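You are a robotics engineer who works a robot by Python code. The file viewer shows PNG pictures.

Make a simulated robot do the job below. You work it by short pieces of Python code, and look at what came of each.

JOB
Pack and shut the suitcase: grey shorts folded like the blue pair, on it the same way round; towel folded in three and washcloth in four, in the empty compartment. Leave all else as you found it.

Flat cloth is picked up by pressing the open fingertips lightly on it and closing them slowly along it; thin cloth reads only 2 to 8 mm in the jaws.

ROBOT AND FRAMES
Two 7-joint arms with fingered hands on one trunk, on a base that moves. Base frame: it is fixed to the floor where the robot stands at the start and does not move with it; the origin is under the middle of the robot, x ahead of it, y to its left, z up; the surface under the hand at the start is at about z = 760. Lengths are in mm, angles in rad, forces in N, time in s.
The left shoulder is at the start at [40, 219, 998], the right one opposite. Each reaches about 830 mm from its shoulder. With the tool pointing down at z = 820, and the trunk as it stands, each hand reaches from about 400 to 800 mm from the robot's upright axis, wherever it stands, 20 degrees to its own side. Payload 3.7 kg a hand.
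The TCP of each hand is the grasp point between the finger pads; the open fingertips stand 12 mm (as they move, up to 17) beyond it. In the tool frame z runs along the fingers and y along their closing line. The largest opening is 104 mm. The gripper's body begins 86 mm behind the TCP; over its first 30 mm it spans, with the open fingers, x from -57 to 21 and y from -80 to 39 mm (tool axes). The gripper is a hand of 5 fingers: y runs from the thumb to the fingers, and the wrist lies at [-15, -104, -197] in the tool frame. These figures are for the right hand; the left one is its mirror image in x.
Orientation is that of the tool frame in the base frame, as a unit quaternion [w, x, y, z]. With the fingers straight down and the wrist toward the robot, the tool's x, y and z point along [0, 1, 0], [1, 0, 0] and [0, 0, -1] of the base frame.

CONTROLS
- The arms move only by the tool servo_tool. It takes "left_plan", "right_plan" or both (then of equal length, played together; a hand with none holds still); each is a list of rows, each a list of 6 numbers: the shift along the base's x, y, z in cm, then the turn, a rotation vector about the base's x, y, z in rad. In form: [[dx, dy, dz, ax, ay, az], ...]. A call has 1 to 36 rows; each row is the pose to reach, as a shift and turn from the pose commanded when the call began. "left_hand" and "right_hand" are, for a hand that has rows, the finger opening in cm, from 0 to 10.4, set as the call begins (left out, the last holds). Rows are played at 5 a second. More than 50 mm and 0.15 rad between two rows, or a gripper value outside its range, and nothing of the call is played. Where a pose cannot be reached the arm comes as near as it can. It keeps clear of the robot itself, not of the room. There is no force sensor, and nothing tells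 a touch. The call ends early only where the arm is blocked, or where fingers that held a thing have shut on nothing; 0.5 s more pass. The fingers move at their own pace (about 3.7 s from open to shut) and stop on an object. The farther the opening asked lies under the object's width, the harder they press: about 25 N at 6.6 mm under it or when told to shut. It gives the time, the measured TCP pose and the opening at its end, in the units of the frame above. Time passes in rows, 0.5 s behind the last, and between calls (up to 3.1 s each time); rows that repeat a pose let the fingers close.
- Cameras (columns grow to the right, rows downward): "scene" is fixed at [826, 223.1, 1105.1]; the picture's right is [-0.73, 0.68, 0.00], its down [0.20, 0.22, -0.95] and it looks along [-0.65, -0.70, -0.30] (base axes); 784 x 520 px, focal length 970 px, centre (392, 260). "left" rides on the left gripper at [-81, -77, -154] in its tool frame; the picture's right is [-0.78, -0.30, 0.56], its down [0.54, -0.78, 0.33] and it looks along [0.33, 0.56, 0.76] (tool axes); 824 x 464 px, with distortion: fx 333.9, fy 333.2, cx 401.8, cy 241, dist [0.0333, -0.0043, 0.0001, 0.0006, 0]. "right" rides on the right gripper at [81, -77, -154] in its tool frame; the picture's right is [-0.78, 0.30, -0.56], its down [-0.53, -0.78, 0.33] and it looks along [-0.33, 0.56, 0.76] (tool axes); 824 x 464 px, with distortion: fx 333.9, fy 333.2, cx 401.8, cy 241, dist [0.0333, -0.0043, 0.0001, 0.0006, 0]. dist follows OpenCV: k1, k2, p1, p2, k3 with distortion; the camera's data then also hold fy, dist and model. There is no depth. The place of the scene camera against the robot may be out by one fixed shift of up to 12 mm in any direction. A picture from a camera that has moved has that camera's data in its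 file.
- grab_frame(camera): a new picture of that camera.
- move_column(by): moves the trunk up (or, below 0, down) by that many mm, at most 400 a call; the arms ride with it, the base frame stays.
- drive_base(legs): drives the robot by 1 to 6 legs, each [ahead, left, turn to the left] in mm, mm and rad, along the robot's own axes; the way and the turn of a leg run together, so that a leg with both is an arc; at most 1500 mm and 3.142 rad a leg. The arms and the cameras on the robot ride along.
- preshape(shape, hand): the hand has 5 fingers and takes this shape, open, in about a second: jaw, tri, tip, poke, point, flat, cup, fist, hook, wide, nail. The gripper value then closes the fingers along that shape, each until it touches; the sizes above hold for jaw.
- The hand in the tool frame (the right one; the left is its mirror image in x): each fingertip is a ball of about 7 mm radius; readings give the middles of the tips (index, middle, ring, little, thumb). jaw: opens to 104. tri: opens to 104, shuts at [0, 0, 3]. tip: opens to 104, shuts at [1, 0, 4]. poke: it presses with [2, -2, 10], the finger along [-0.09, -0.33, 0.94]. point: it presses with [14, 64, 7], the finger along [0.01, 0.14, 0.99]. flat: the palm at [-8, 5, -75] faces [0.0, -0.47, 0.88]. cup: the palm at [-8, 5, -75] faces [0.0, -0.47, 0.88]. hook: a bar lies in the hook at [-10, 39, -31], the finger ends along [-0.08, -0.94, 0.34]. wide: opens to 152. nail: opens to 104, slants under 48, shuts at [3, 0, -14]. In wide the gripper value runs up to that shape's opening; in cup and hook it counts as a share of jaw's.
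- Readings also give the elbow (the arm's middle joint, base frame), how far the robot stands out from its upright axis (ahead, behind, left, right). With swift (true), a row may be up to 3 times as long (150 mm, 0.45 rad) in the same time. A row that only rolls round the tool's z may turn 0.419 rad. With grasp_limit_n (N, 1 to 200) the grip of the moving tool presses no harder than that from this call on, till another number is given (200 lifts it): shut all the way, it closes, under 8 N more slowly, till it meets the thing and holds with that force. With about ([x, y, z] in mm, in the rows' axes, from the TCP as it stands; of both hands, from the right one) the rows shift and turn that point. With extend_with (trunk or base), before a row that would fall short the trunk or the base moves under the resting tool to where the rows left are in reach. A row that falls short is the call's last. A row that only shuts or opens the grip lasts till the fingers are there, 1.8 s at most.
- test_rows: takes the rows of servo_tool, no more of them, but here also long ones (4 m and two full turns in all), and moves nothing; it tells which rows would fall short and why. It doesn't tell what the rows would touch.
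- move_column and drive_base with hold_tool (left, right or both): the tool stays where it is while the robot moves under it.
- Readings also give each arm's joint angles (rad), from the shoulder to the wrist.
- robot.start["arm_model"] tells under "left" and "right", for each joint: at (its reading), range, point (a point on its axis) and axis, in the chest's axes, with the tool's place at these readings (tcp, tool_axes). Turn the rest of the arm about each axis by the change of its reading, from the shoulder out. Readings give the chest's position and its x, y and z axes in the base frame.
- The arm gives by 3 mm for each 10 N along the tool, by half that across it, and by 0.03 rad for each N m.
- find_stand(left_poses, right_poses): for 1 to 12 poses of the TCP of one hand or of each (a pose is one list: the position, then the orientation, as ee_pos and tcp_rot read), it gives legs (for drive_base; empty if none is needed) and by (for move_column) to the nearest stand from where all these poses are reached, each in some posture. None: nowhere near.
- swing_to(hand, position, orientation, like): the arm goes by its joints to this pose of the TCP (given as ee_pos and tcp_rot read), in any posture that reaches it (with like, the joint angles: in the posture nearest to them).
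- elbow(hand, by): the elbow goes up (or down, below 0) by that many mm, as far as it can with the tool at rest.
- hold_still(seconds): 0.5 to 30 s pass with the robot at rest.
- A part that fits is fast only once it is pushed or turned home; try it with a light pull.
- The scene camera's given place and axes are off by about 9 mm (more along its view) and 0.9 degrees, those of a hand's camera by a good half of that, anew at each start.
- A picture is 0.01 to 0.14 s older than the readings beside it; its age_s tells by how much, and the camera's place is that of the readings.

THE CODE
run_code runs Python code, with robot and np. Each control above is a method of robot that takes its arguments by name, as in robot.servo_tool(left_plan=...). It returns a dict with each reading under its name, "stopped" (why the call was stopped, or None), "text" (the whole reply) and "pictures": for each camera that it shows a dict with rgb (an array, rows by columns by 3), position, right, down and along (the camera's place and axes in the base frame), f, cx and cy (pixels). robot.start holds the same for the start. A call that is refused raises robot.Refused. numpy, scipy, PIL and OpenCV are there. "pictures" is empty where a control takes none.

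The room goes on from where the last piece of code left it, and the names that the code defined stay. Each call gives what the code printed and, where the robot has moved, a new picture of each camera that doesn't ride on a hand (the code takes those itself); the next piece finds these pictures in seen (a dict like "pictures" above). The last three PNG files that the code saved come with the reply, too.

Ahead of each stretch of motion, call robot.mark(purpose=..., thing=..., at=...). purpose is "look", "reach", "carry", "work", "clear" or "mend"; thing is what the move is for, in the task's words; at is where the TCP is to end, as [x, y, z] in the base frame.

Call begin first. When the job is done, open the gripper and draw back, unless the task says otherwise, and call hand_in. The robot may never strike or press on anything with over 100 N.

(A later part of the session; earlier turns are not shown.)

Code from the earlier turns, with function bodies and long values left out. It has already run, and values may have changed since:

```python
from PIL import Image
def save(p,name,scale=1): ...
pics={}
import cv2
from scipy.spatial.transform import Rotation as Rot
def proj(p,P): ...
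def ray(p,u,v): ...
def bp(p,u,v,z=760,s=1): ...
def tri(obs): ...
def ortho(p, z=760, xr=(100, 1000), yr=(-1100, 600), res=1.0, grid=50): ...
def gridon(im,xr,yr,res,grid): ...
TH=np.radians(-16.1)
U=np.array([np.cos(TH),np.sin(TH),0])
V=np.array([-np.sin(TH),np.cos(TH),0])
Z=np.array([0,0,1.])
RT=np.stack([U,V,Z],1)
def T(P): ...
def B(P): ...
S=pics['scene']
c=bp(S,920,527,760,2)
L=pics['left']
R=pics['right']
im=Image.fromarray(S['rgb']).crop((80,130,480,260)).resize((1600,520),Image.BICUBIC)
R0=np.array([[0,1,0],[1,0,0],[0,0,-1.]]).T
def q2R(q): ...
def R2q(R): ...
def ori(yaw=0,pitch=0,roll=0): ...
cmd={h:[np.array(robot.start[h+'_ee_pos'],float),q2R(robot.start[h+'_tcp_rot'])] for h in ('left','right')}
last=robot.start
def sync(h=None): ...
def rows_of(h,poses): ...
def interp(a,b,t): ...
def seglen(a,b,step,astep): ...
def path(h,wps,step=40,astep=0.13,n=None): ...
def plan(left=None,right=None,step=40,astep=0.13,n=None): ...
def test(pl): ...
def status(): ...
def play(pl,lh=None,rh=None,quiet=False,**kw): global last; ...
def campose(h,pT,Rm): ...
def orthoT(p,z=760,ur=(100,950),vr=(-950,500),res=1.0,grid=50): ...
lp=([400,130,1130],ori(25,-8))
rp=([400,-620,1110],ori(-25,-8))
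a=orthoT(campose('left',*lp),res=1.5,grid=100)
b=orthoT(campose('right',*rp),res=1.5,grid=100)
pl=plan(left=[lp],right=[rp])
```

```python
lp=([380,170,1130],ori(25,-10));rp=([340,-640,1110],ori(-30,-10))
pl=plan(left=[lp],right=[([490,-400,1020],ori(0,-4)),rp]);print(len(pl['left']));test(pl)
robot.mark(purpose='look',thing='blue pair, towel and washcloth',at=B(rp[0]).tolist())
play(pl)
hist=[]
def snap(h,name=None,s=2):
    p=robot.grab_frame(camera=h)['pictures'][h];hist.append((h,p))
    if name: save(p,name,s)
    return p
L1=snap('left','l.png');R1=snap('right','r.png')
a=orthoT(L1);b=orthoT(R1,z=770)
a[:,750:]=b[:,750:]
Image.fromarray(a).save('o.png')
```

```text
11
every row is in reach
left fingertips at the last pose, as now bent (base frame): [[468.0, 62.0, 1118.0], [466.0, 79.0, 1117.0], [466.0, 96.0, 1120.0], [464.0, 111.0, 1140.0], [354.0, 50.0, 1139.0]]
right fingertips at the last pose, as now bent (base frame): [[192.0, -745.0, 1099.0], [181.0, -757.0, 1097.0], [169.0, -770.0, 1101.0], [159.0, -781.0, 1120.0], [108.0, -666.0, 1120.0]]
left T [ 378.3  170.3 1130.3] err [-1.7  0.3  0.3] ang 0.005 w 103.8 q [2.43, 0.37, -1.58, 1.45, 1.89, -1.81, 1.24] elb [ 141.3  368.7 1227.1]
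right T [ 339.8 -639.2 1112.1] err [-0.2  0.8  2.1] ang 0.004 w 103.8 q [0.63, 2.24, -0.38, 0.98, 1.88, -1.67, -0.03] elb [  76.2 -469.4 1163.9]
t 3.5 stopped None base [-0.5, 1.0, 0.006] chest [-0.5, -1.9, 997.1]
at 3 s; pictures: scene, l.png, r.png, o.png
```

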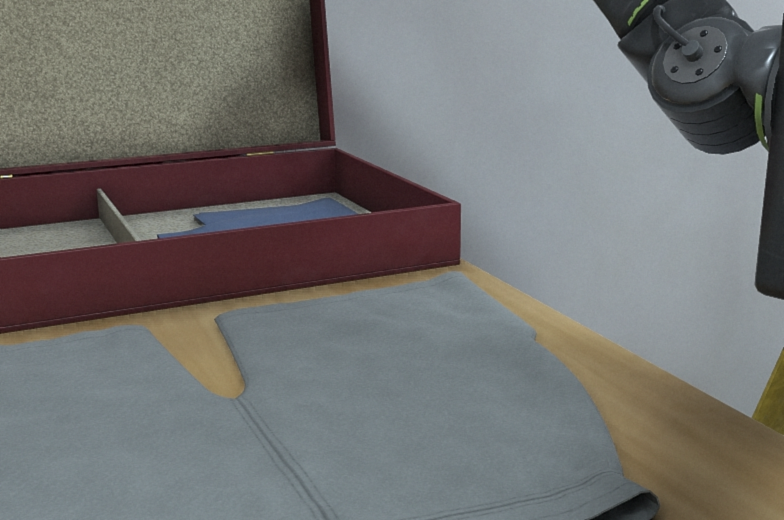

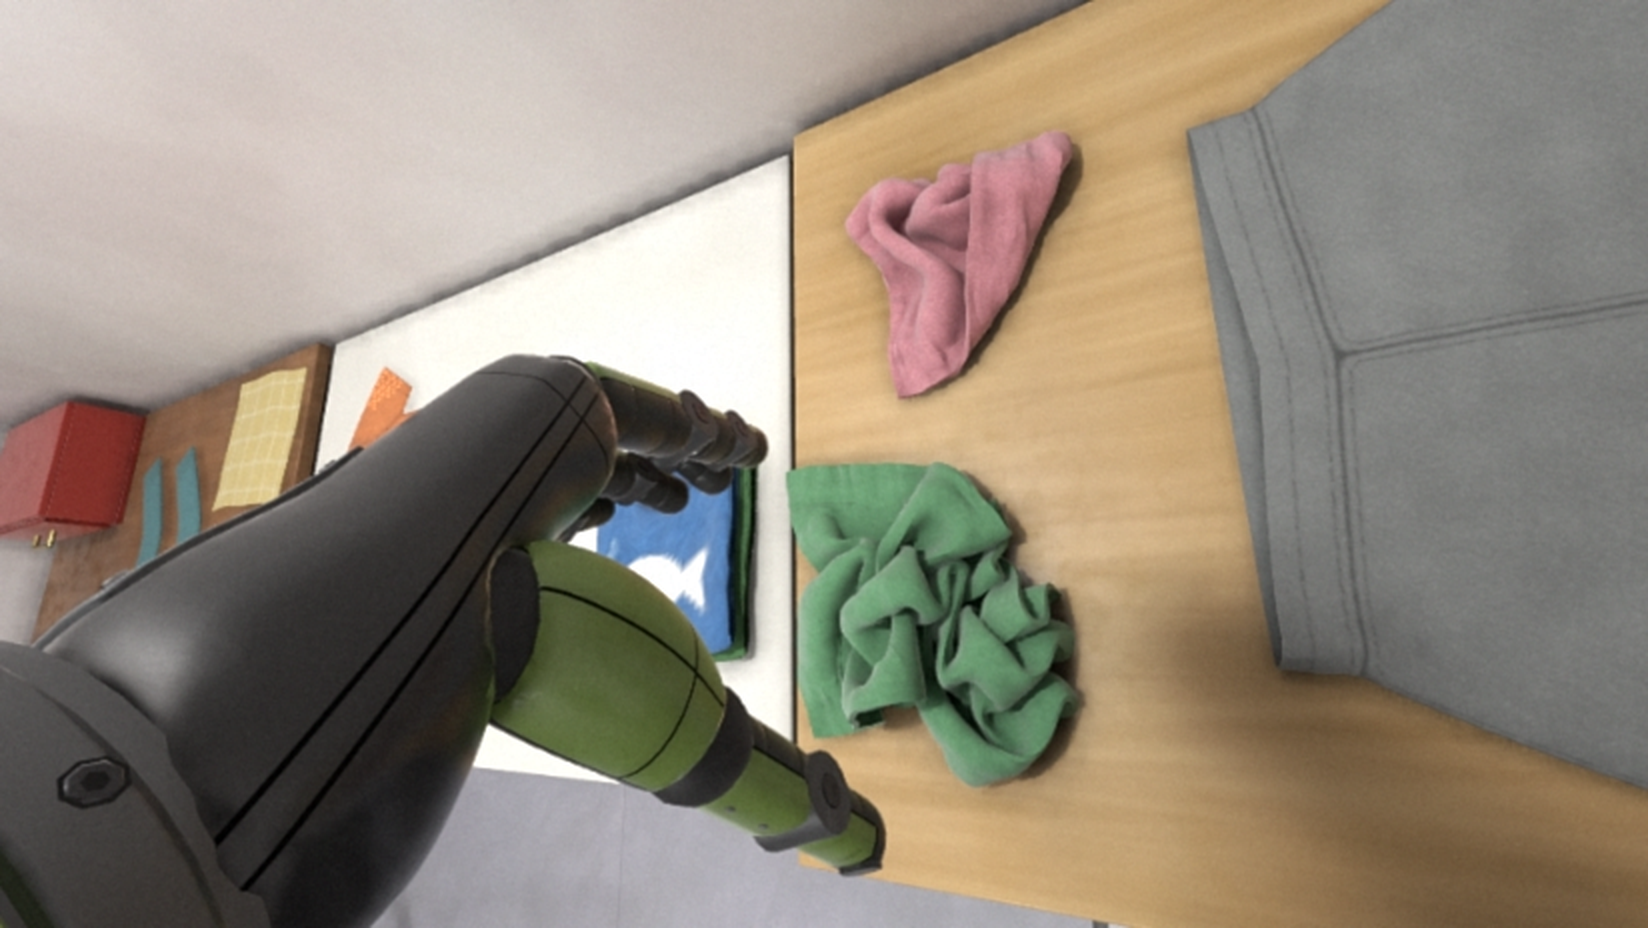

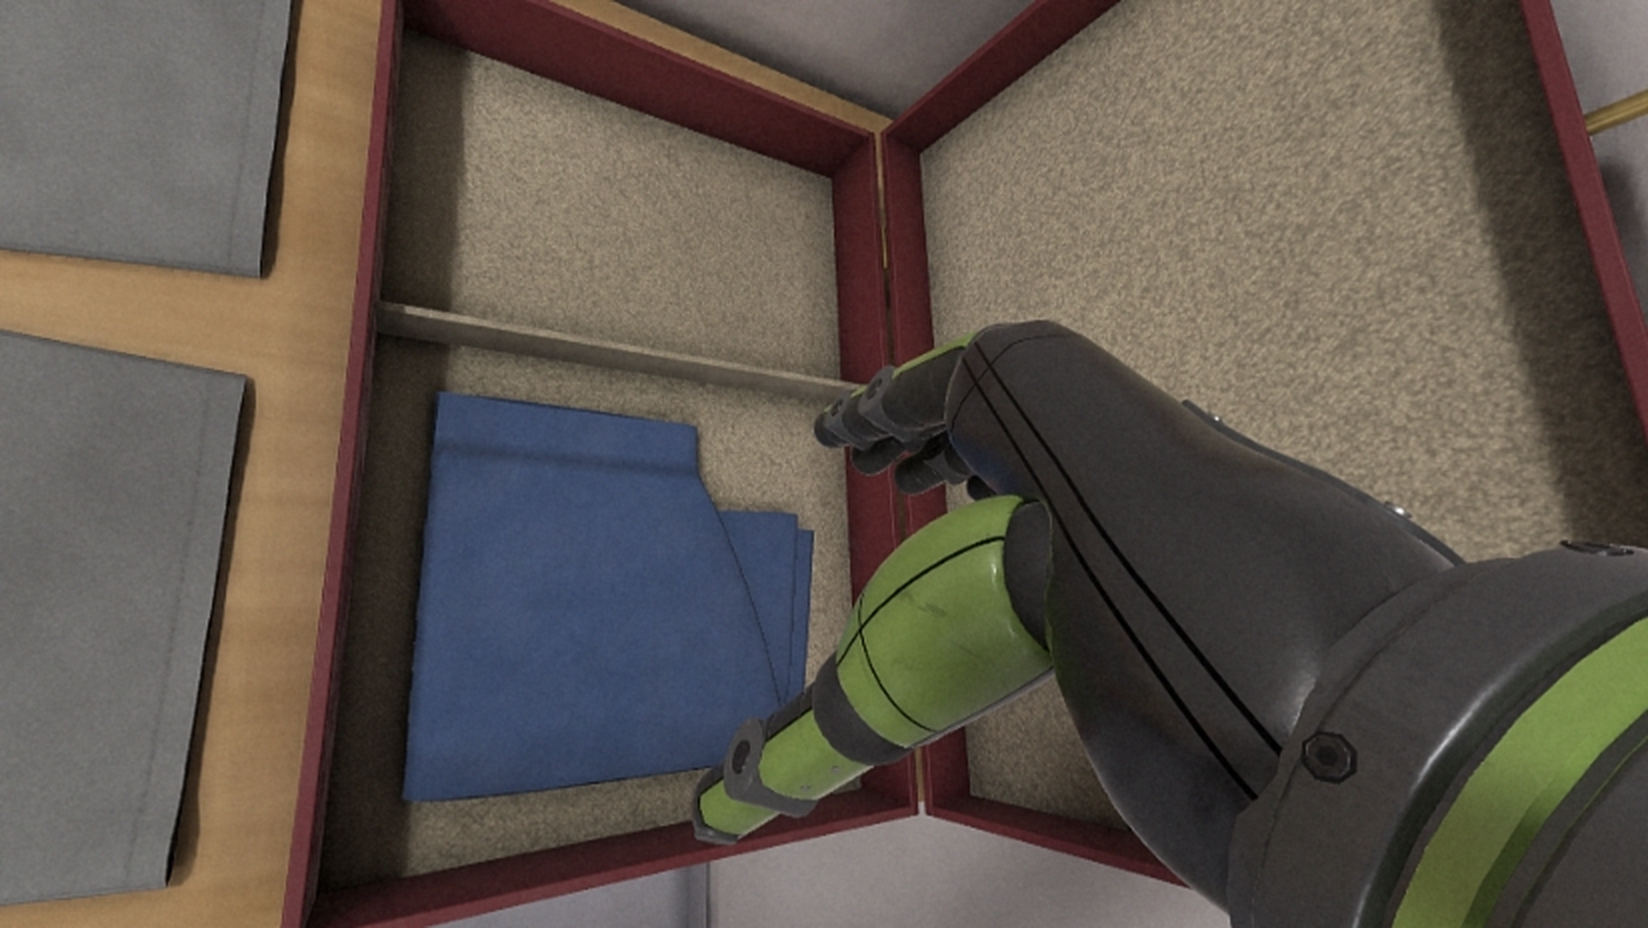

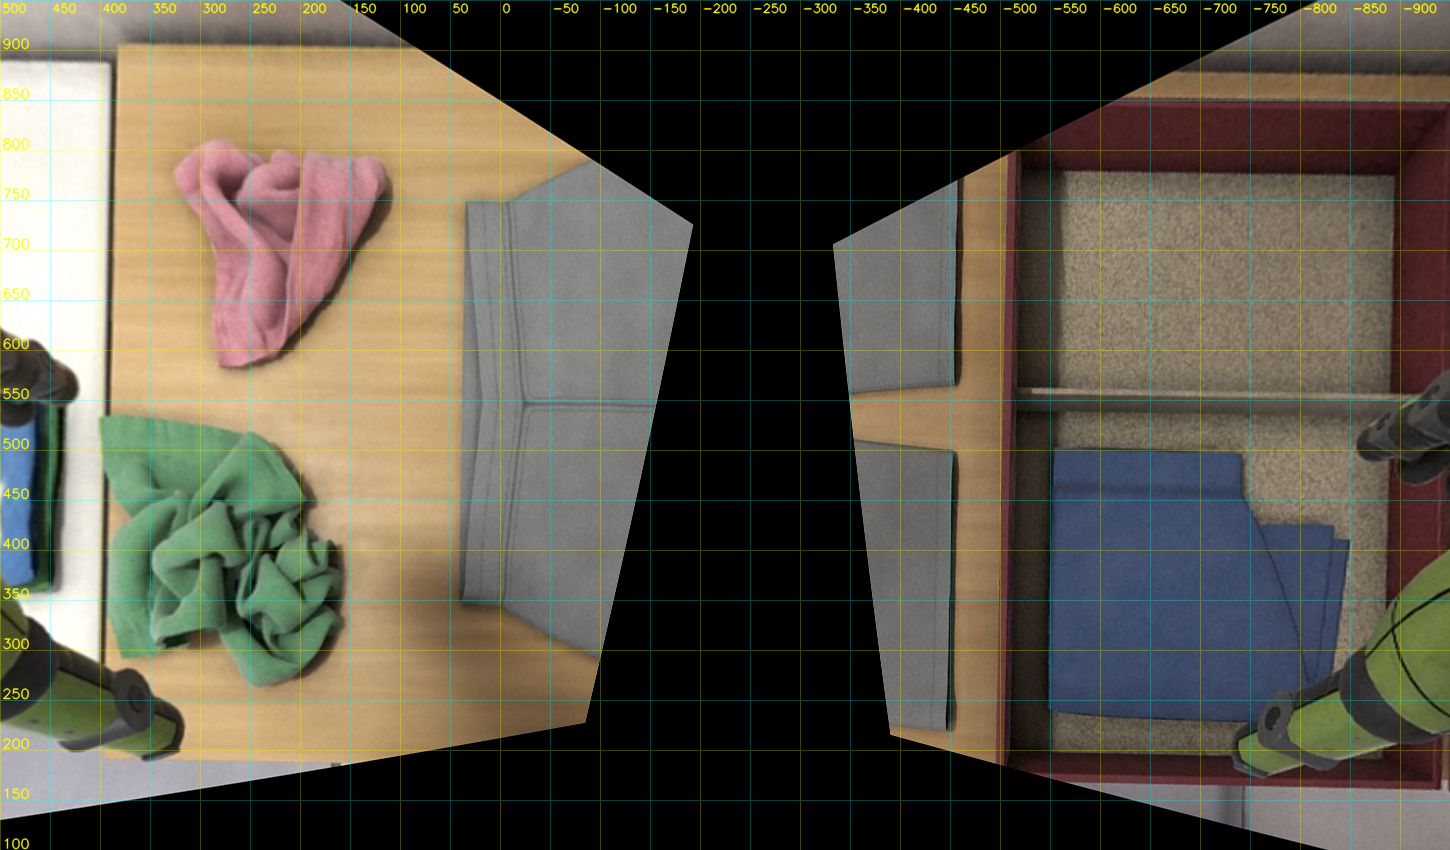

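```python
def crop(p,box,s,name,gain=1.0,gamma=1.0):
    a=p['rgb'][box[1]:box[3],box[0]:box[2]].astype(float)/255
    a=np.clip((a*gain)**gamma,0,1)*255
    im=Image.fromarray(a.astype(np.uint8)).resize((int((box[2]-box[0])*s),int((box[3]-box[1])*s)),Image.BICUBIC);im.save(name)
def avg(h,n=6):
    ps=[robot.grab_frame(camera=h)['pictures'][h] for i in range(n)]
    p=dict(ps[0]);p['rgb']=np.mean([q['rgb'] for q in ps],0).round().astype(np.uint8);return p
R1=avg('right');L1=avg('left');S1=avg('scene')
crop(R1,(180,170,440,430),5,'a.png',gain=2.2)
crop(L1,(380,220,560,410),7,'b.png',gain=1.2)
crop(L1,(405,50,555,210),7,'c.png',gain=1.1)
```

```text
at 3 s; pictures: a.png, b.png, c.png
```

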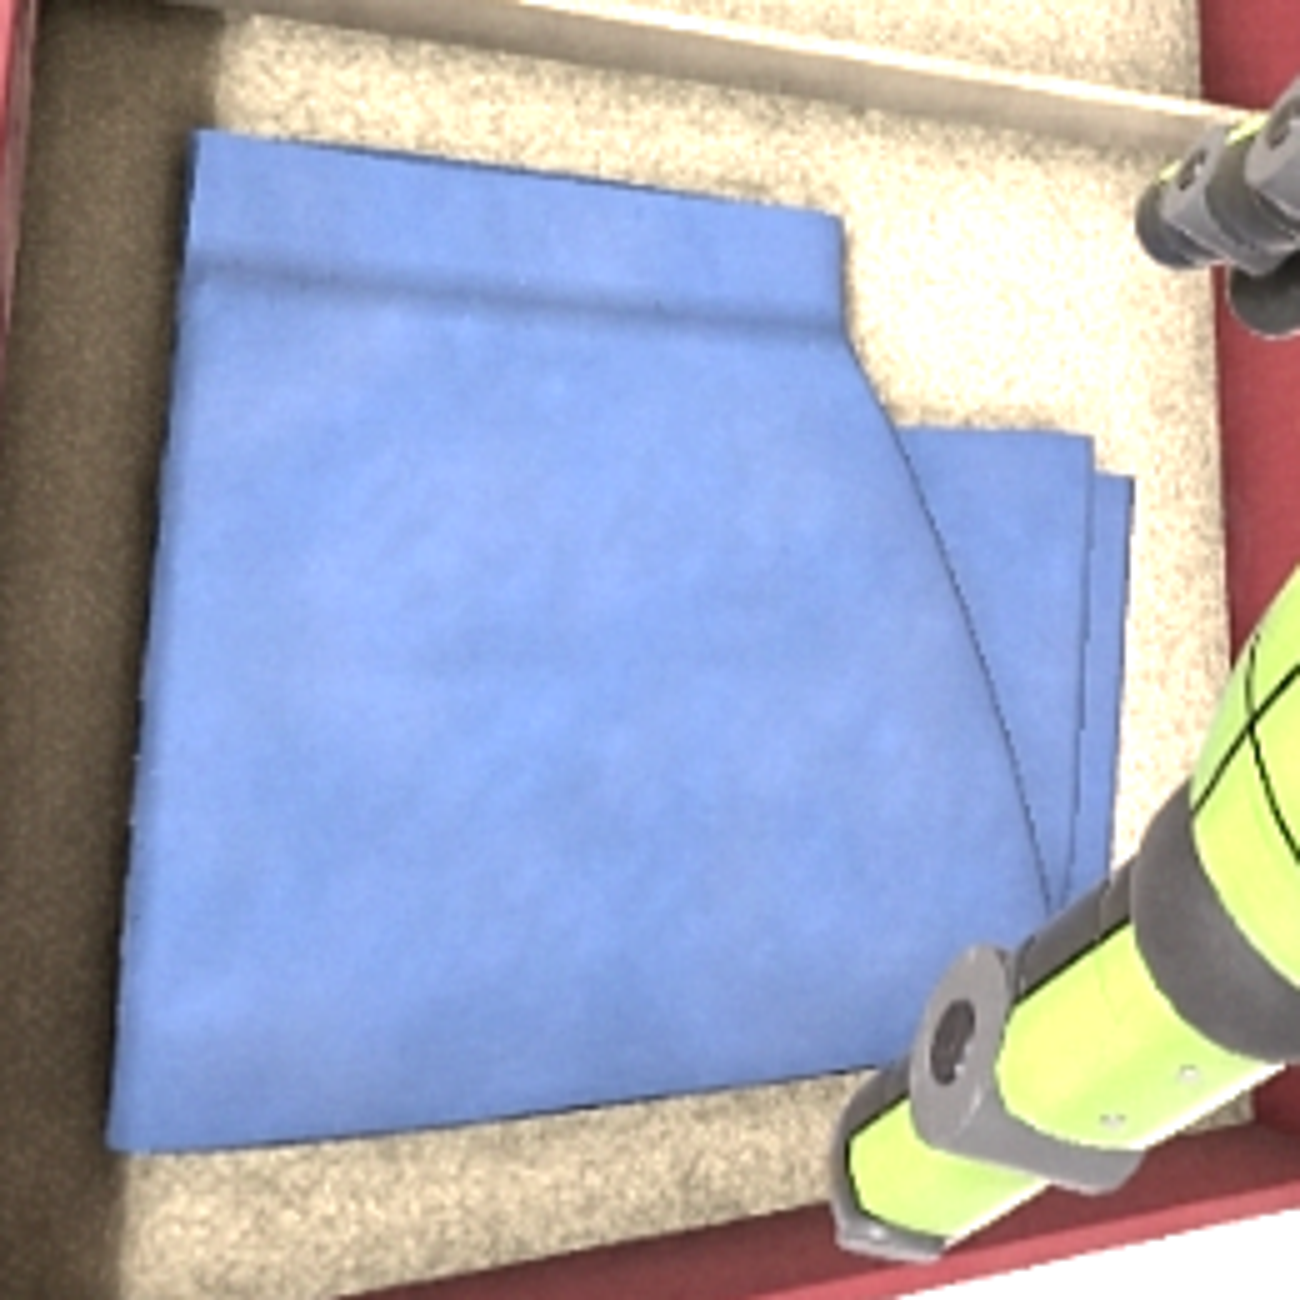

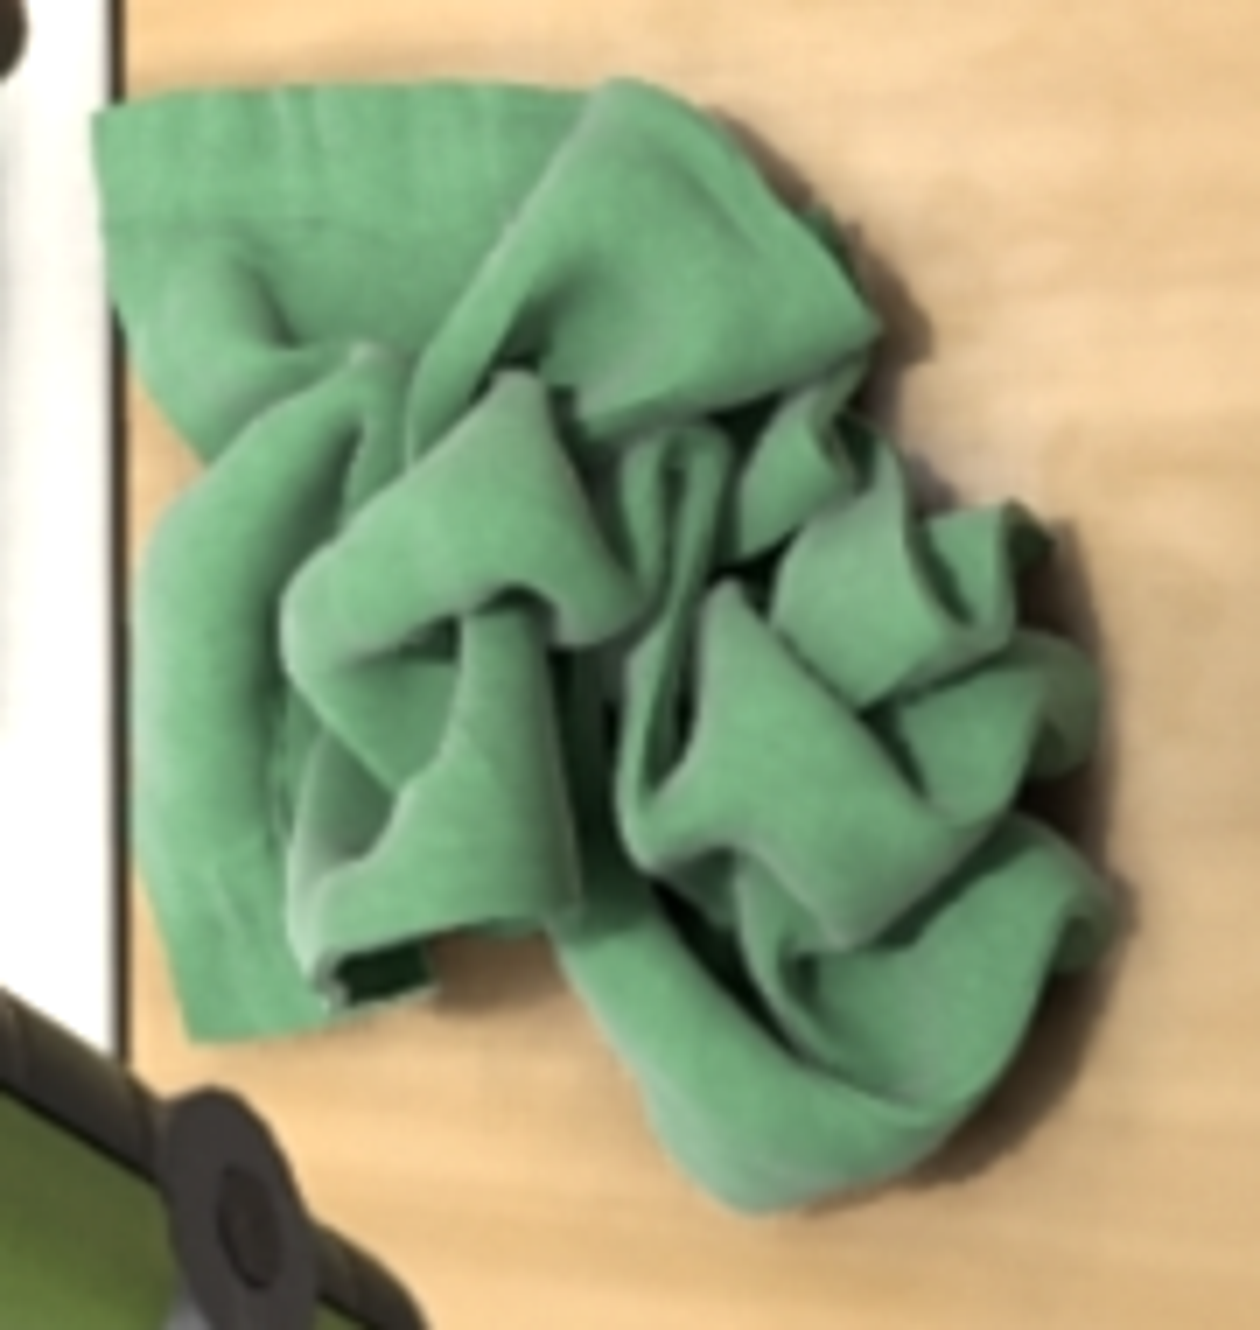

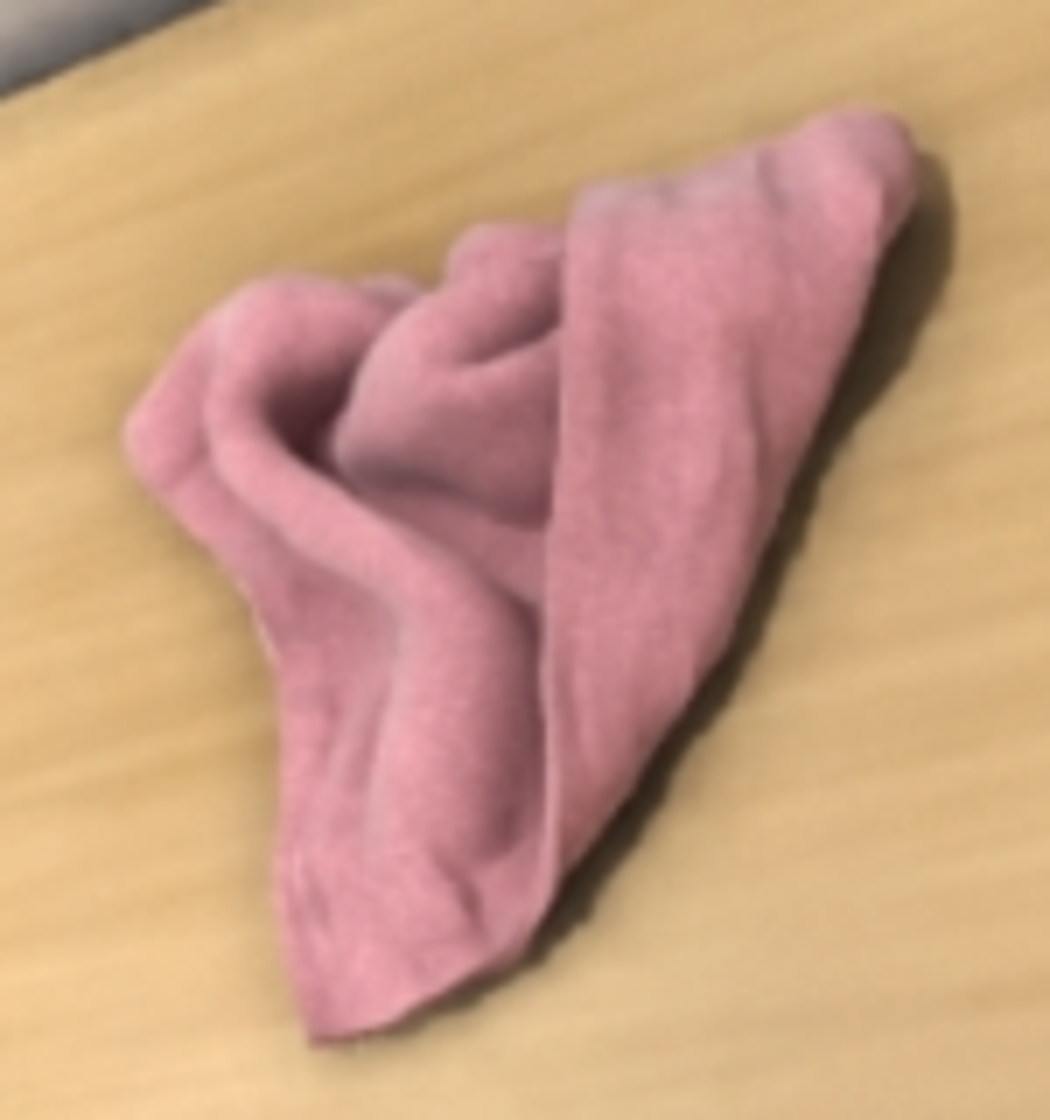

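```python
# own FK from the arm model
AM=robot.start['arm_model']
def fk(h,q):
    m=AM[h];Rm=np.eye(3);t=np.zeros(3);pts=[]
    for i in range(7):
        ax=np.array(m['axis'][i]);ax=ax/np.linalg.norm(ax);pt=np.array(m['point'][i])
        pts.append(Rm@pt+t)
        Ri=Rot.from_rotvec(ax*(q[i]-m['at'][i])).as_matrix()
        t=t+Rm@(pt-Ri@pt);Rm=Rm@Ri
    return Rm@np.array(m['tcp'])+t,Rm@np.array(m['tool_axes']).T,np.array(pts)
for h in('left','right'):
    p,Rm,pts=fk(h,last[h+'_joint angles']);print(p+last['chest position'],last[h+'_ee_pos'],pts[3]+last['chest position'],last[h+'_elbow'])
def P(pT,Rm): return list(map(float,B(pT)))+list(map(float,R2q(Rm)))
for nm,l,r in [('near',[P([365,15,772],ori(0))],[P([240,-425,772],ori(0))]),
               ('far',[P([725,15,772],ori(0))],[P([820,-435,772],ori(0))]),
               ('both',[P([365,15,772],ori(0)),P([725,15,772],ori(0))],[P([240,-425,772],ori(0)),P([820,-435,772],ori(0))]),
               ('veryfar',None,[P([950,-200,772],ori(0))])]:
    kw={}
    if l:kw['left_poses']=l
    if r:kw['right_poses']=r
    print(nm,robot.find_stand(**kw)['text'])
crop(S1,(584,0,784,520),2.5,'a.png',gain=1.5)
crop(L1,(380,380,700,464),4,'b.png',gain=1.2)
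crop(R1,(0,380,640,464),2.5,'c.png',gain=1.5)
```

```text
[ 410.1   61.3 1130.7] [410.7, 58.7, 1130.3] [ 237.2  315.3 1226.3] [238.0, 315.1, 1227.1]
[ 148.5 -705.9 1115.1] [149.2, -708.4, 1112.1] [ -58.4 -471.8 1164.4] [-57.0, -472.1, 1163.9]
near legs: []
by: 0.0
far legs: [[150.0, -150.0, 0.0]]
by: 100.0
both legs: [[150.0, -225.0, 0.0]]
by: 200.0
veryfar legs: [[150.0, -75.0, 0.0], [0.0, 0.0, 0.262]]
by: 100.0
at 3 s; pictures: scene, a.png, b.png, c.png
```

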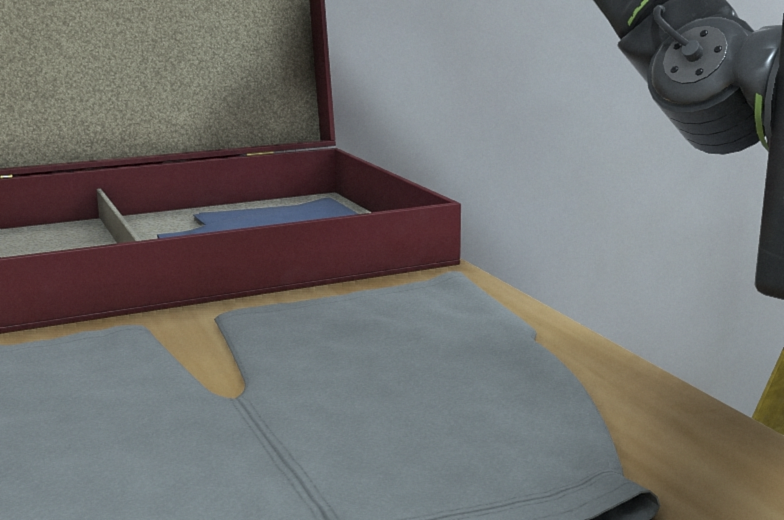

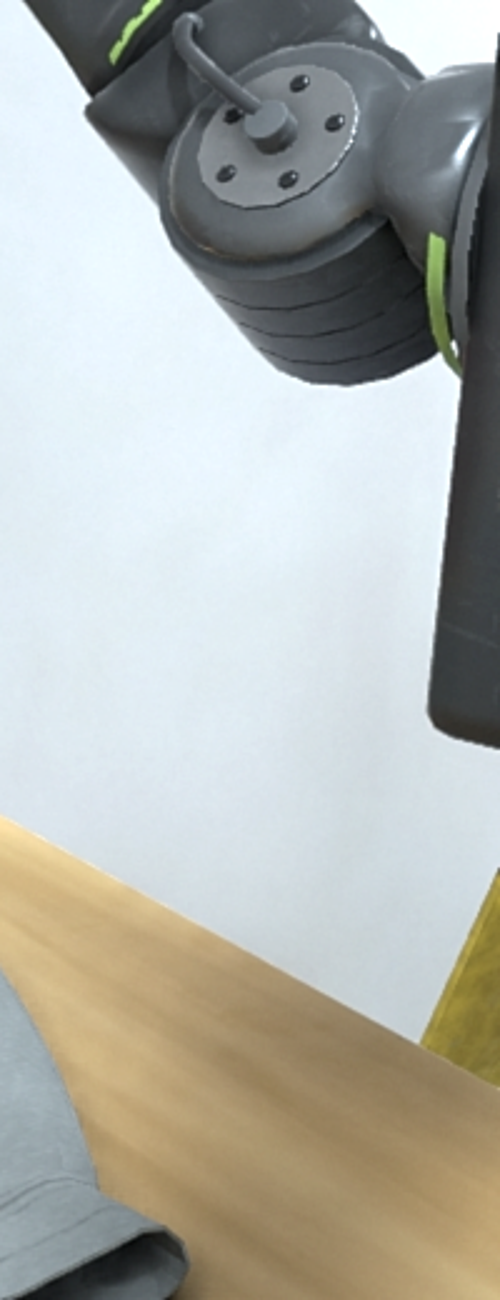

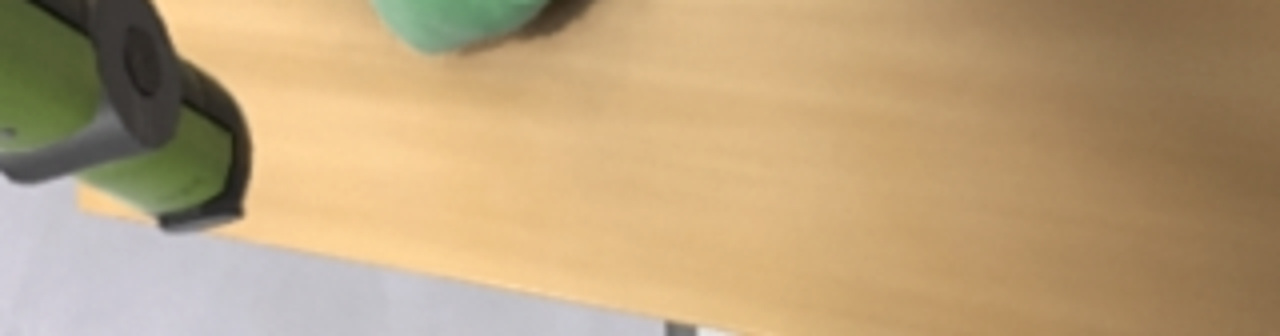

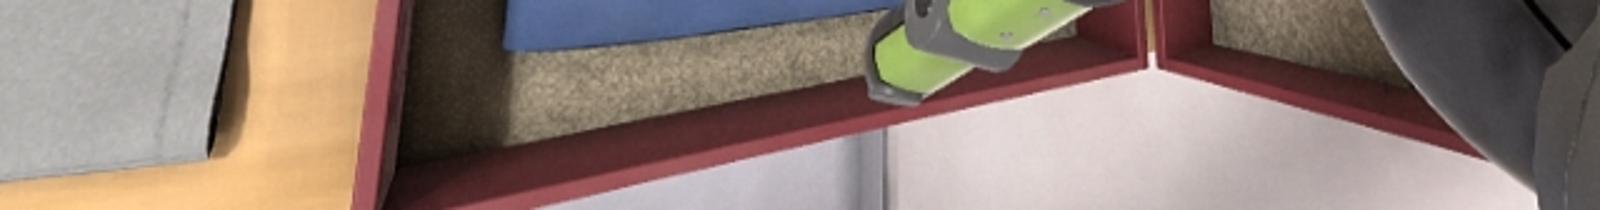

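```python
def hit(p,u,v,axis,val,frame='T',s=1):
    d=ray(p,u/s,v/s);o=np.asarray(p['position'])
    if frame=='T': d=T(d);o=T(o)
    return o+d*(val-o[axis])/d[axis]
for y in(-150,-120,-100): print('chest',hit(S1,757,288,1,y,'B'),hit(S1,779,20,1,y,'B'))
for y in(-150,-100,-50): print('yellow',hit(S1,784,345,1,y,'B'),hit(S1,752,418,1,y,'B'))
print('wall base',T(bp(R1,348,460,0)),T(bp(R1,354,435,0)))
for z in(0,150,300):print('base thing',T(bp(L1,548,461,z)),bp(L1,548,461,z))
print('L cam',T(L1['position']),'R cam',T(R1['position']))
for z in (830,834,840):
  print(z,'rim',[T(bp(R1,u,v,z,2)) for u,v in[(282,926),(380,2),(918,812),(875,133),(545,0)]])
for z in (764,770):
  print(z,'floor',[T(bp(R1,u,v,z,2)) for u,v in[(405,33),(833,177),(320,890),(860,790),(378,335)]])
# lid plane
for v in(-900,-950,-1000): print('lid top',hit(R1,1555,0,1,v,s=2),hit(R1,1640,330,1,v,s=2))
print('lid edge (scene)',hit(S1,336,143,0,175),hit(S1,325,0,0,175),hit(S1,321,140,0,180),hit(S1,311,0,0,180))
```

```text
chest [  44.6 -150.   827.8] [  61.4 -150.  1057. ]
chest [ 107.4 -120.   850.1] [ 122.9 -120.  1060.9]
chest [ 149.3 -100.   865. ] [ 163.8 -100.  1063.5]
yellow [ -24.3 -150.   754.7] [  23.6 -150.   694.8]
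yellow [  89.7 -100.   801.7] [ 131.1 -100.   749.8]
yellow [203.6 -50.  848.6] [238.7 -50.  804.8]
wall base [ -189.2 -1023.1     0. ] [ -113.8 -1047.8     0. ]
base thing [-71.5 296.4   0. ] [ 13.6 304.6   0. ]
base thing [-20.6 270.8 150. ] [ 55.3 265.9 150. ]
base thing [ 30.3 245.2 300. ] [ 97.1 227.2 300. ]
L cam [ 368.    75.2 1295.6] R cam [ 337.6 -543.5 1277. ]
830 rim [array([ 204.8, -501.8,  830. ]), array([ 739.6, -511.3,  830. ]), array([ 182.7, -893.9,  830. ]), array([ 787.7, -907.8,  830. ]), array([ 790.6, -609.9,  830. ])]
834 rim [array([ 206. , -502.2,  834. ]), array([ 736. , -511.6,  834. ]), array([ 184.1, -890.8,  834. ]), array([ 783.6, -904.6,  834. ]), array([ 786.6, -609.3,  834. ])]
840 rim [array([ 207.8, -502.8,  840. ]), array([ 730.6, -512. ,  840. ]), array([ 186.1, -886.1,  840. ]), array([ 777.6, -899.7,  840. ]), array([ 780.5, -608.4,  840. ])]
764 floor [array([ 780.3, -522.8,  764. ]), array([ 781.8, -901.6,  764. ]), array([ 199.2, -511.3,  764. ]), array([ 187.7, -885.5,  764. ]), array([ 539.9, -517.3,  764. ])]
770 floor [array([ 775.1, -523.1,  770. ]), array([ 776.6, -897.5,  770. ]), array([ 200.8, -511.7,  770. ]), array([ 189.5, -881.5,  770. ]), array([ 537.5, -517.6,  770. ])]
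lid top [ 545.8 -900.  1232.6] [ 417.9 -900.  1229.5]
lid top [ 575.  -950.  1226.3] [ 429.1 -950.  1222.9]
lid top [  604.2 -1000.   1220.1] [  440.4 -1000.   1216.2]
lid edge (scene) [ 175.  -846.1  845.6] [ 175.  -876.6 1046.1] [ 180.  -890.8  843.1] [ 180.  -917.2 1044.7]
at 3 s; pictures: none, as the robot has not moved
```

```python
from scipy.optimize import least_squares
for q4 in(0.035,0.2,0.5,1,2,2.5):
    q=list(AM['right']['at']);q[3]=q4;p,Rm,pts=fk('right',q);print(q4,np.linalg.norm(pts[5]-pts[1]),Rm.T@(pts[5]-p))
def stance():
    x,y,a=last['robot x, y, heading'];t=T([x,y,0]);return t[0],t[1],np.degrees(a-TH),last['chest position'][2]
print(stance())
def tochest(pT,Rm,st):
    u0,v0,th,cz=st
    Rc=RT@Rot.from_euler('z',th,degrees=True).as_matrix();c=B([u0,v0,cz])
    return Rc.T@(B(pT)-c),Rc.T@Rm,Rc,c
def ik(h,pT,Rm,st,q0=None,w=0.5):
    p,Rr,Rc,c=tochest(pT,Rm,st)
    rg=np.array(AM[h]['range']);q0=np.clip(np.array(q0 if q0 is not None else last[h+'_joint angles']),rg[:,0]+.02,rg[:,1]-.02)
    def f(q):
        a,b,_=fk(h,q);return np.r_[a-p,200*Rot.from_matrix(b@Rr.T).as_rotvec(),w*(q-q0)]
    s=least_squares(f,q0,bounds=(rg[:,0]+.01,rg[:,1]-.01))
    pts=fk(h,s.x)[2]
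    return s.x,np.linalg.norm(s.fun[:6]),T(pts@Rc.T+c)
def wd(h,pT,Rm,st):
    p,Rr,Rc,c=tochest(pT,Rm,st);sg=1 if h=='right' else -1
    return np.linalg.norm(p+Rr@np.array([-15*sg,-104,-197])-np.array([39,-219*sg,0]))
for u0 in (0,40,80):
  best=[]
  for v0 in range(-400,100,20):
    for th in range(-10,40,2):
        st=(u0,v0,th,975)
        best.append((round(max(wd('left',[720,15,775],ori(0),st),wd('right',[815,-430,775],ori(0),st))),v0,th))
  print(u0,sorted(best)[:3])
```

```text
0.035 610.5450764382214 [ -15.  -104.5 -197.2]
0.2 610.8885950888919 [ -15.  -104.5 -197.2]
0.5 600.9009684285223 [ -15.  -104.5 -197.2]
1 554.5664981589546 [ -15.  -104.5 -197.2]
2 363.7781072661149 [ -15.  -104.5 -197.2]
2.5 231.43117429903862 [ -15.  -104.5 -197.2]
(np.float64(-0.7577042303811748), np.float64(0.8221218275064052), np.float64(16.443774677078494), 997.1)
0 [(627, -240, 12), (628, -260, 12), (628, -220, 12)]
40 [(587, -240, 12), (588, -260, 12), (588, -220, 12)]
80 [(547, -240, 12), (548, -260, 12), (548, -220, 12)]
at 3 s; pictures: none, as the robot has not moved
```

```python
def chain(segs):
    """segs: list of dict(left=(pT,R), right=(pT,R)) single long rows for test_rows"""
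    pl={}
    for s in segs:
        for h,(p,Rm) in s.items(): pl.setdefault(h,[]).append((B(p),Rm))
    return pl
segs=[dict(left=([385,15,850],ori(0)),right=([262,-420,870],ori(0))),
      dict(left=([385,15,775],ori(0)),right=([262,-420,775],ori(0))),
      dict(left=([545,15,880],ori(0)),right=([535,-420,970],ori(0))),
      dict(left=([674,15,790],ori(0,12)),right=([780,-425,790],ori(0,12))),
      dict(left=([740,15,790],ori(0,35)),right=([845,-425,790],ori(0,35)))]
test(chain(segs))
st=stance()
for h in('left','right'):
    q=last[h+'_joint angles']
    for s in segs:
        q,e,pts=ik(h,*s[h],st,q);print(h,np.round(q,2).tolist(),round(e,1),pts[3],round(wd(h,*s[h],st)))
```

```text
right hand would fall short: row 2, 3 (row 2: joint 2, 6 at its end (1 is at the shoulder); short by 68.0 mm and 0.0 rad; another posture of the arm reaches the last pose; with extend_with the robot looks for a place from which the rows are in reach)
left fingertips at the last pose, as now bent (base frame): [[760.0, -209.0, 822.0], [766.0, -193.0, 821.0], [769.0, -177.0, 825.0], [761.0, -159.0, 839.0], [669.0, -177.0, 755.0]]
right fingertips at the last pose, as now bent (base frame): [[742.0, -650.0, 822.0], [739.0, -667.0, 822.0], [732.0, -682.0, 825.0], [716.0, -693.0, 840.0], [648.0, -629.0, 756.0]]
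left [1.97, 0.08, -1.73, 1.99, 1.23, -1.35, 1.71] 0.0 [ 254.7  313.9 1117.1] 365
left [1.83, 0.04, -1.87, 2.0, 1.03, -1.31, 1.83] 0.0 [ 272.   305.3 1073.6] 362
left [1.86, -0.06, -1.69, 1.29, 1.3, -1.23, 1.16] 0.0 [ 276.2  273.1 1083.8] 511
left [1.59, -0.32, -1.83, 0.66, 1.11, -0.82, 0.99] 0.0 [290.8 194.6 999. ] 590
left [1.35, -0.39, -1.57, 0.44, 0.2, -0.56, 1.35] 4.2 [281.4 169.2 936.4] 608
right [2.16, 2.56, -1.29, 2.41, 1.62, -1.69, 0.09] 0.0 [ -52.9 -440.8  862.8] 254
right [-0.45, 2.56, -1.57, 2.44, 1.69, 1.09, 0.28] 5.0 [ 259.  -348.6 1226.2] 245
right [0.03, 2.56, -0.61, 1.65, -0.31, 0.58, 2.8] 0.0 [ 158.5 -370.8 1256.8] 442
right [-1.14, 2.36, -0.0, 0.8, 0.37, 0.32, 2.28] 11.5 [ 366.4 -348.9 1074.6] 592
right [-1.14, 2.36, -0.0, 0.96, 2.24, 0.32, 0.42] 50.5 [ 365.5 -350.8 1074. ] 608
at 3 s; pictures: scene
```

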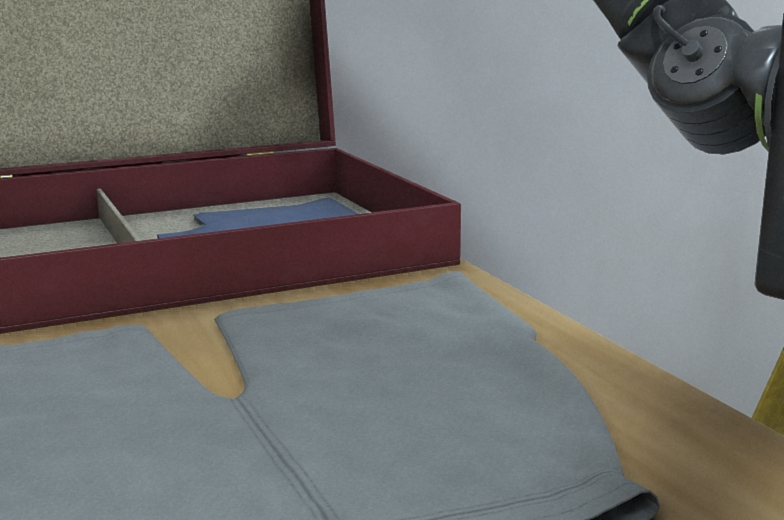

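```python
def leg(u,v,th):
    u0,v0,t0,_=stance();a=np.radians(t0);w=np.radians(th-t0)
    d=np.array([[np.cos(a),np.sin(a)],[-np.sin(a),np.cos(a)]])@np.array([u-u0,v-v0])
    if abs(w)>1e-4:
        Vm=np.array([[np.sin(w),-(1-np.cos(w))],[1-np.cos(w),np.sin(w)]])/w;d=np.linalg.solve(Vm,d)
    return [float(d[0]),float(d[1]),float(w)]
def goto(u,v,th,hold=None):
    global last
    kw={'hold_tool':hold} if hold else {}
    last=robot.drive_base(legs=[leg(u,v,th)],**kw)
    old={h:cmd[h][0].copy() for h in cmd};sync()
    print('stance',np.round(stance(),1),'hands moved',{h:T(cmd[h][0]-old[h]) for h in cmd},last['stopped']);status()
def emu(segs,st):
    """test_rows as if the robot stood at st"""
    cur=stance();out=[]
    for s in segs:
        d={}
        for h,(p,Rm) in s.items():
            pc,Rr,_,_=tochest(p,Rm,st);_,_,Rc,c=tochest(p,Rm,cur)
            d[h]=(T(Rc@pc+c),Rc@Rr)
        out.append(d)
    r=robot.test_rows(**{h+'_plan':rows_of(h,ps) for h,ps in chain(out).items()})
    print(st,[l for l in r['text'].split('\n') if 'fingertips' not in l])
emu(segs[:3],(-190,-210,3,997))
emu(segs[2:],(-20,-230,10,997))
```

```text
(-190, -210, 3, 997) ['every row is in reach']
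(-20, -230, 10, 997) ['right hand would fall short: row 2, 3 (row 2: joint 1, 2 at its end (1 is at the shoulder); short by 67.0 mm and 0.052 rad; another posture of the arm reaches the last pose; with extend_with the robot looks for a place from which the rows are in reach)']
at 3 s; pictures: scene
```

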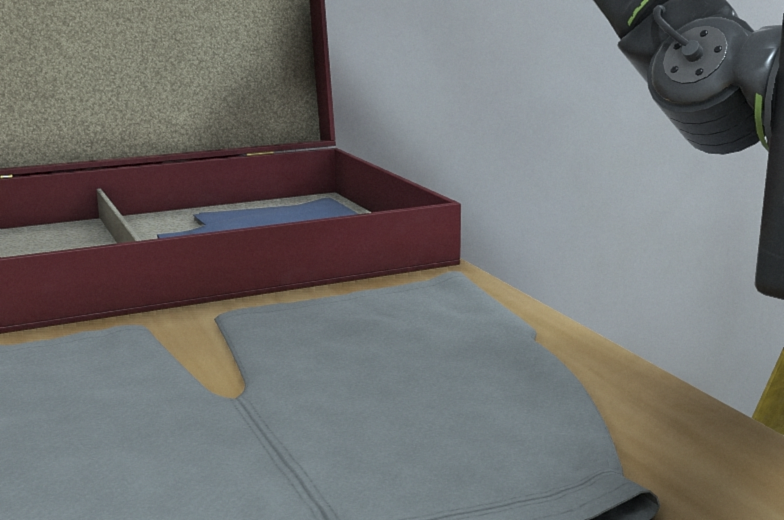

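```python
robot.mark(purpose='reach',thing='grey shorts',at=B([262,-420,775]).tolist())
goto(-190,-210,3,hold='both')
print(last['text'])
test(chain(segs[:3]))
st=stance()
for h in('left','right'):
  for q in (last[h+'_joint angles'],[1.8,0.6,-1.37,1.7,1.17,-1.5,1.4]):
    for s in segs[:3]:
        q,e,pts=ik(h,*s[h],st,q);print(h,np.round(q,2).tolist(),round(e,1),pts[3],round(wd(h,*s[h],st)))
```

```text
stance [-186.  -208.7    1.9  997.1] hands moved {'left': array([ 9.7, -4.3,  1. ]), 'right': array([-2.1, -3. ,  1.3])} None
left T [ 389.7  165.7 1131. ] err [0. 0. 0.] ang 0.000 w 103.8 q [2.24, 0.43, -1.74, 0.47, 1.56, -1.72, 0.36] elb [  77.4  135.8 1178.9]
right T [ 337.9 -643.  1111.3] err [0. 0. 0.] ang 0.000 w 103.8 q [-0.41, 2.56, 0.33, 0.96, 2.25, -1.4, 0.46] elb [  -8.1 -589.3 1236.1]
t 9.4 stopped None base [-236.6, -148.9, -0.248] chest [-235.4, -147.7, 997.1]
t: 9.4
left_ee_pos: [420.4, 51.1, 1131.0]
left_tcp_rot: [-0.056, 0.653, 0.752, -0.068]
left_width: 103.8
left_shape: jaw
left_fingertips: [[-6.3, 58.3, 3.0], [10.5, 59.0, 4.3], [28.0, 60.0, -0.7], [43.3, 56.5, -19.4], [0.3, -58.8, 2.6]]
left_joint angles: [2.238, 0.429, -1.744, 0.469, 1.564, -1.723, 0.361]
left_elbow: [112.0, 109.0, 1178.9]
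right_ee_pos: [146.3, -711.5, 1111.3]
right_tcp_rot: [-0.082, 0.927, 0.365, -0.031]
right_width: 103.8
right_shape: jaw
right_fingertips: [[6.2, 58.6, 2.6], [-10.4, 58.5, 4.1], [-28.3, 58.7, 0.3], [-42.9, 56.8, -18.0], [0.2, -58.9, 1.4]]
right_joint angles: [-0.415, 2.559, 0.325, 0.963, 2.255, -1.403, 0.464]
right_elbow: [-171.2, -563.9, 1236.1]
trunk travel left (down, up): [-235.0, 237.0]
robot x, y, heading: [-236.6, -148.9, -0.248]
stands out: [660.0, 420.0, 420.0, 540.0]
chest position: [-235.4, -147.7, 997.1]
chest axes: [[0.9692, -0.2461, -0.0009], [0.2461, 0.9692, 0.0008], [0.0007, -0.001, 1.0]]
right hand would fall short: row 3 (row 3: joint 1, 2 at its end (1 is at the shoulder); short by 62.0 mm and 0.0 rad; another posture of the arm reaches the last pose; with extend_with the robot looks for a place from which the rows are in reach)
left fingertips at the last pose, as now bent (base frame): [[580.0, -158.0, 878.0], [586.0, -142.0, 877.0], [592.0, -126.0, 880.0], [593.0, -111.0, 899.0], [470.0, -120.0, 878.0]]
right fingertips at the last pose, as now bent (base frame): [[454.0, -562.0, 967.0], [450.0, -579.0, 966.0], [445.0, -595.0, 970.0], [439.0, -609.0, 989.0], [340.0, -535.0, 968.0]]
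left [1.82, 0.79, -1.77, 1.68, 1.23, -1.13, 0.96] 0.0 [  69.   233.3 1052.6] 439
left [1.69, 0.79, -1.82, 1.69, 1.08, -1.01, 1.06] 0.0 [  74.5  233.4 1020.5] 436
left [1.7, 0.24, -1.55, 0.51, 1.42, -1.08, 0.27] 0.0 [ 154.1   80.3 1037.8] 601
left [1.63, 0.8, -1.5, 1.68, 1.13, -1.26, 0.9] 0.0 [  73.5  235.1 1013.1] 439
left [1.5, 0.81, -1.56, 1.69, 1.0, -1.14, 0.97] 0.0 [ 72.2 236.4 981.2] 436
left [1.66, 0.24, -1.37, 0.51, 1.26, -1.12, 0.26] 0.0 [ 155.5   79.2 1027.7] 601
right [-0.53, 2.29, 0.58, 2.23, 1.33, -0.89, 1.36] 0.0 [  -7.7 -651.1 1177.6] 306
right [-0.84, 2.27, 0.58, 2.26, 0.91, -0.88, 1.64] 0.0 [  38.3 -653.7 1127.6] 299
right [-1.14, 2.56, 1.26, 1.07, 1.57, -0.99, 0.57] 37.8 [ 117.9 -575.3 1107.3] 596
right [1.7, 1.11, -1.46, 2.23, 1.17, -1.45, 1.16] 0.0 [  27.  -693.9 1021.5] 306
right [1.49, 1.12, -1.58, 2.26, 0.88, -1.3, 1.27] 0.0 [  24.4 -696.2  986.6] 299
right [1.79, 0.33, -1.33, 0.6, 1.24, -1.3, 0.29] 0.0 [ 160.9 -498.4 1070.1] 596
at 9 s; pictures: scene
```

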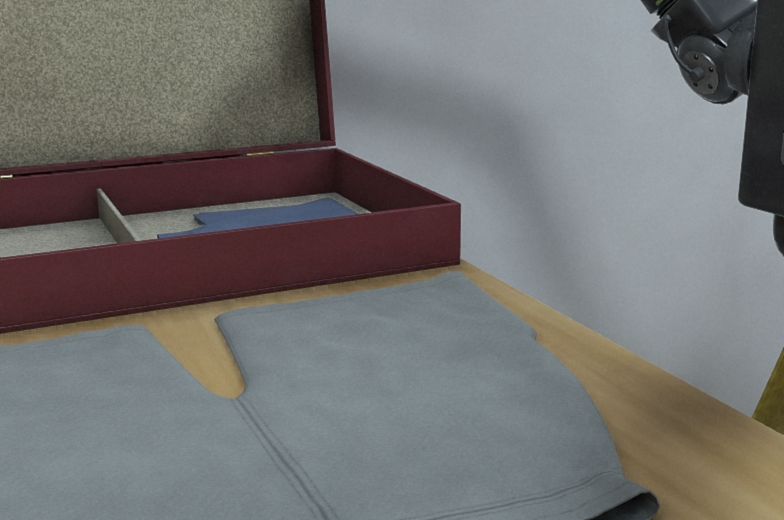

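```python
st=stance()
def jpath(h,q0,q1,st,n=10):
    _,_,Rc,c=tochest([0,0,0],np.eye(3),st)
    for t in np.linspace(0,1,n+1):
        q=np.array(q0)*(1-t)+np.array(q1)*t;p,Rm,pts=fk(h,q)
        print(round(t,2),'tcp',T(Rc@p+c),'elb',T(Rc@pts[3]+c),'wr',T(Rc@pts[5]+c))
q1,e,_=ik('right',[265,-415,940],ori(0),st,[1.8,1.1,-1.46,2.2,1.17,-1.45,1.16]);print(q1,e)
jpath('right',last['right_joint angles'],q1,st)
```

```text
[ 1.9  1.  -1.4  2.1  1.3 -1.6  1.1] 0.00046858775515743703
0.0 tcp [ 336.5 -641.9 1114.4] elb [  -8.7 -588.9 1236.5] wr [ 269.  -619.5 1326.5]
0.1 tcp [ 267.5 -726.2 1109.7] elb [ -69.5 -631.9 1228.3] wr [ 200.5 -699.4 1321.5]
0.2 tcp [ 208.4 -779.5 1072.5] elb [-120.3 -669.3 1199.7] wr [ 144.6 -761.6 1286.1]
0.3 tcp [ 172.1 -799.  1015.2] elb [-154.2 -699.7 1156.1] wr [ 111.7 -799.4 1230.6]
0.4 tcp [ 163.4 -786.   954.4] elb [-167.1 -722.2 1105.6] wr [ 106.1 -808.4 1169.5]
0.5 tcp [ 178.  -745.5  905.1] elb [-158.3 -736.1 1056.7] wr [ 124.1 -787.6 1118.1]
0.6 tcp [ 206.1 -685.1  876.9] elb [-130.3 -741.4 1018. ] wr [ 154.8 -739.8 1087.7]
0.7 tcp [ 235.8 -613.6  871.8] elb [ -88.9 -738.   996.1] wr [ 183.7 -671.1 1081.6]
0.8 tcp [ 257.9 -539.8  885.6] elb [ -41.7 -726.6  995. ] wr [ 197.9 -590.1 1095.2]
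0.9 tcp [ 267.5 -471.6  910.9] elb [   2.7 -707.9 1015.3] wr [ 190.  -506.6 1117.8]
1.0 tcp [ 265. -415.  940.] elb [  36.4 -682.8 1054.6] wr [ 160.5 -430.  1137.2]
at 9 s; pictures: none, as the robot has not moved
```

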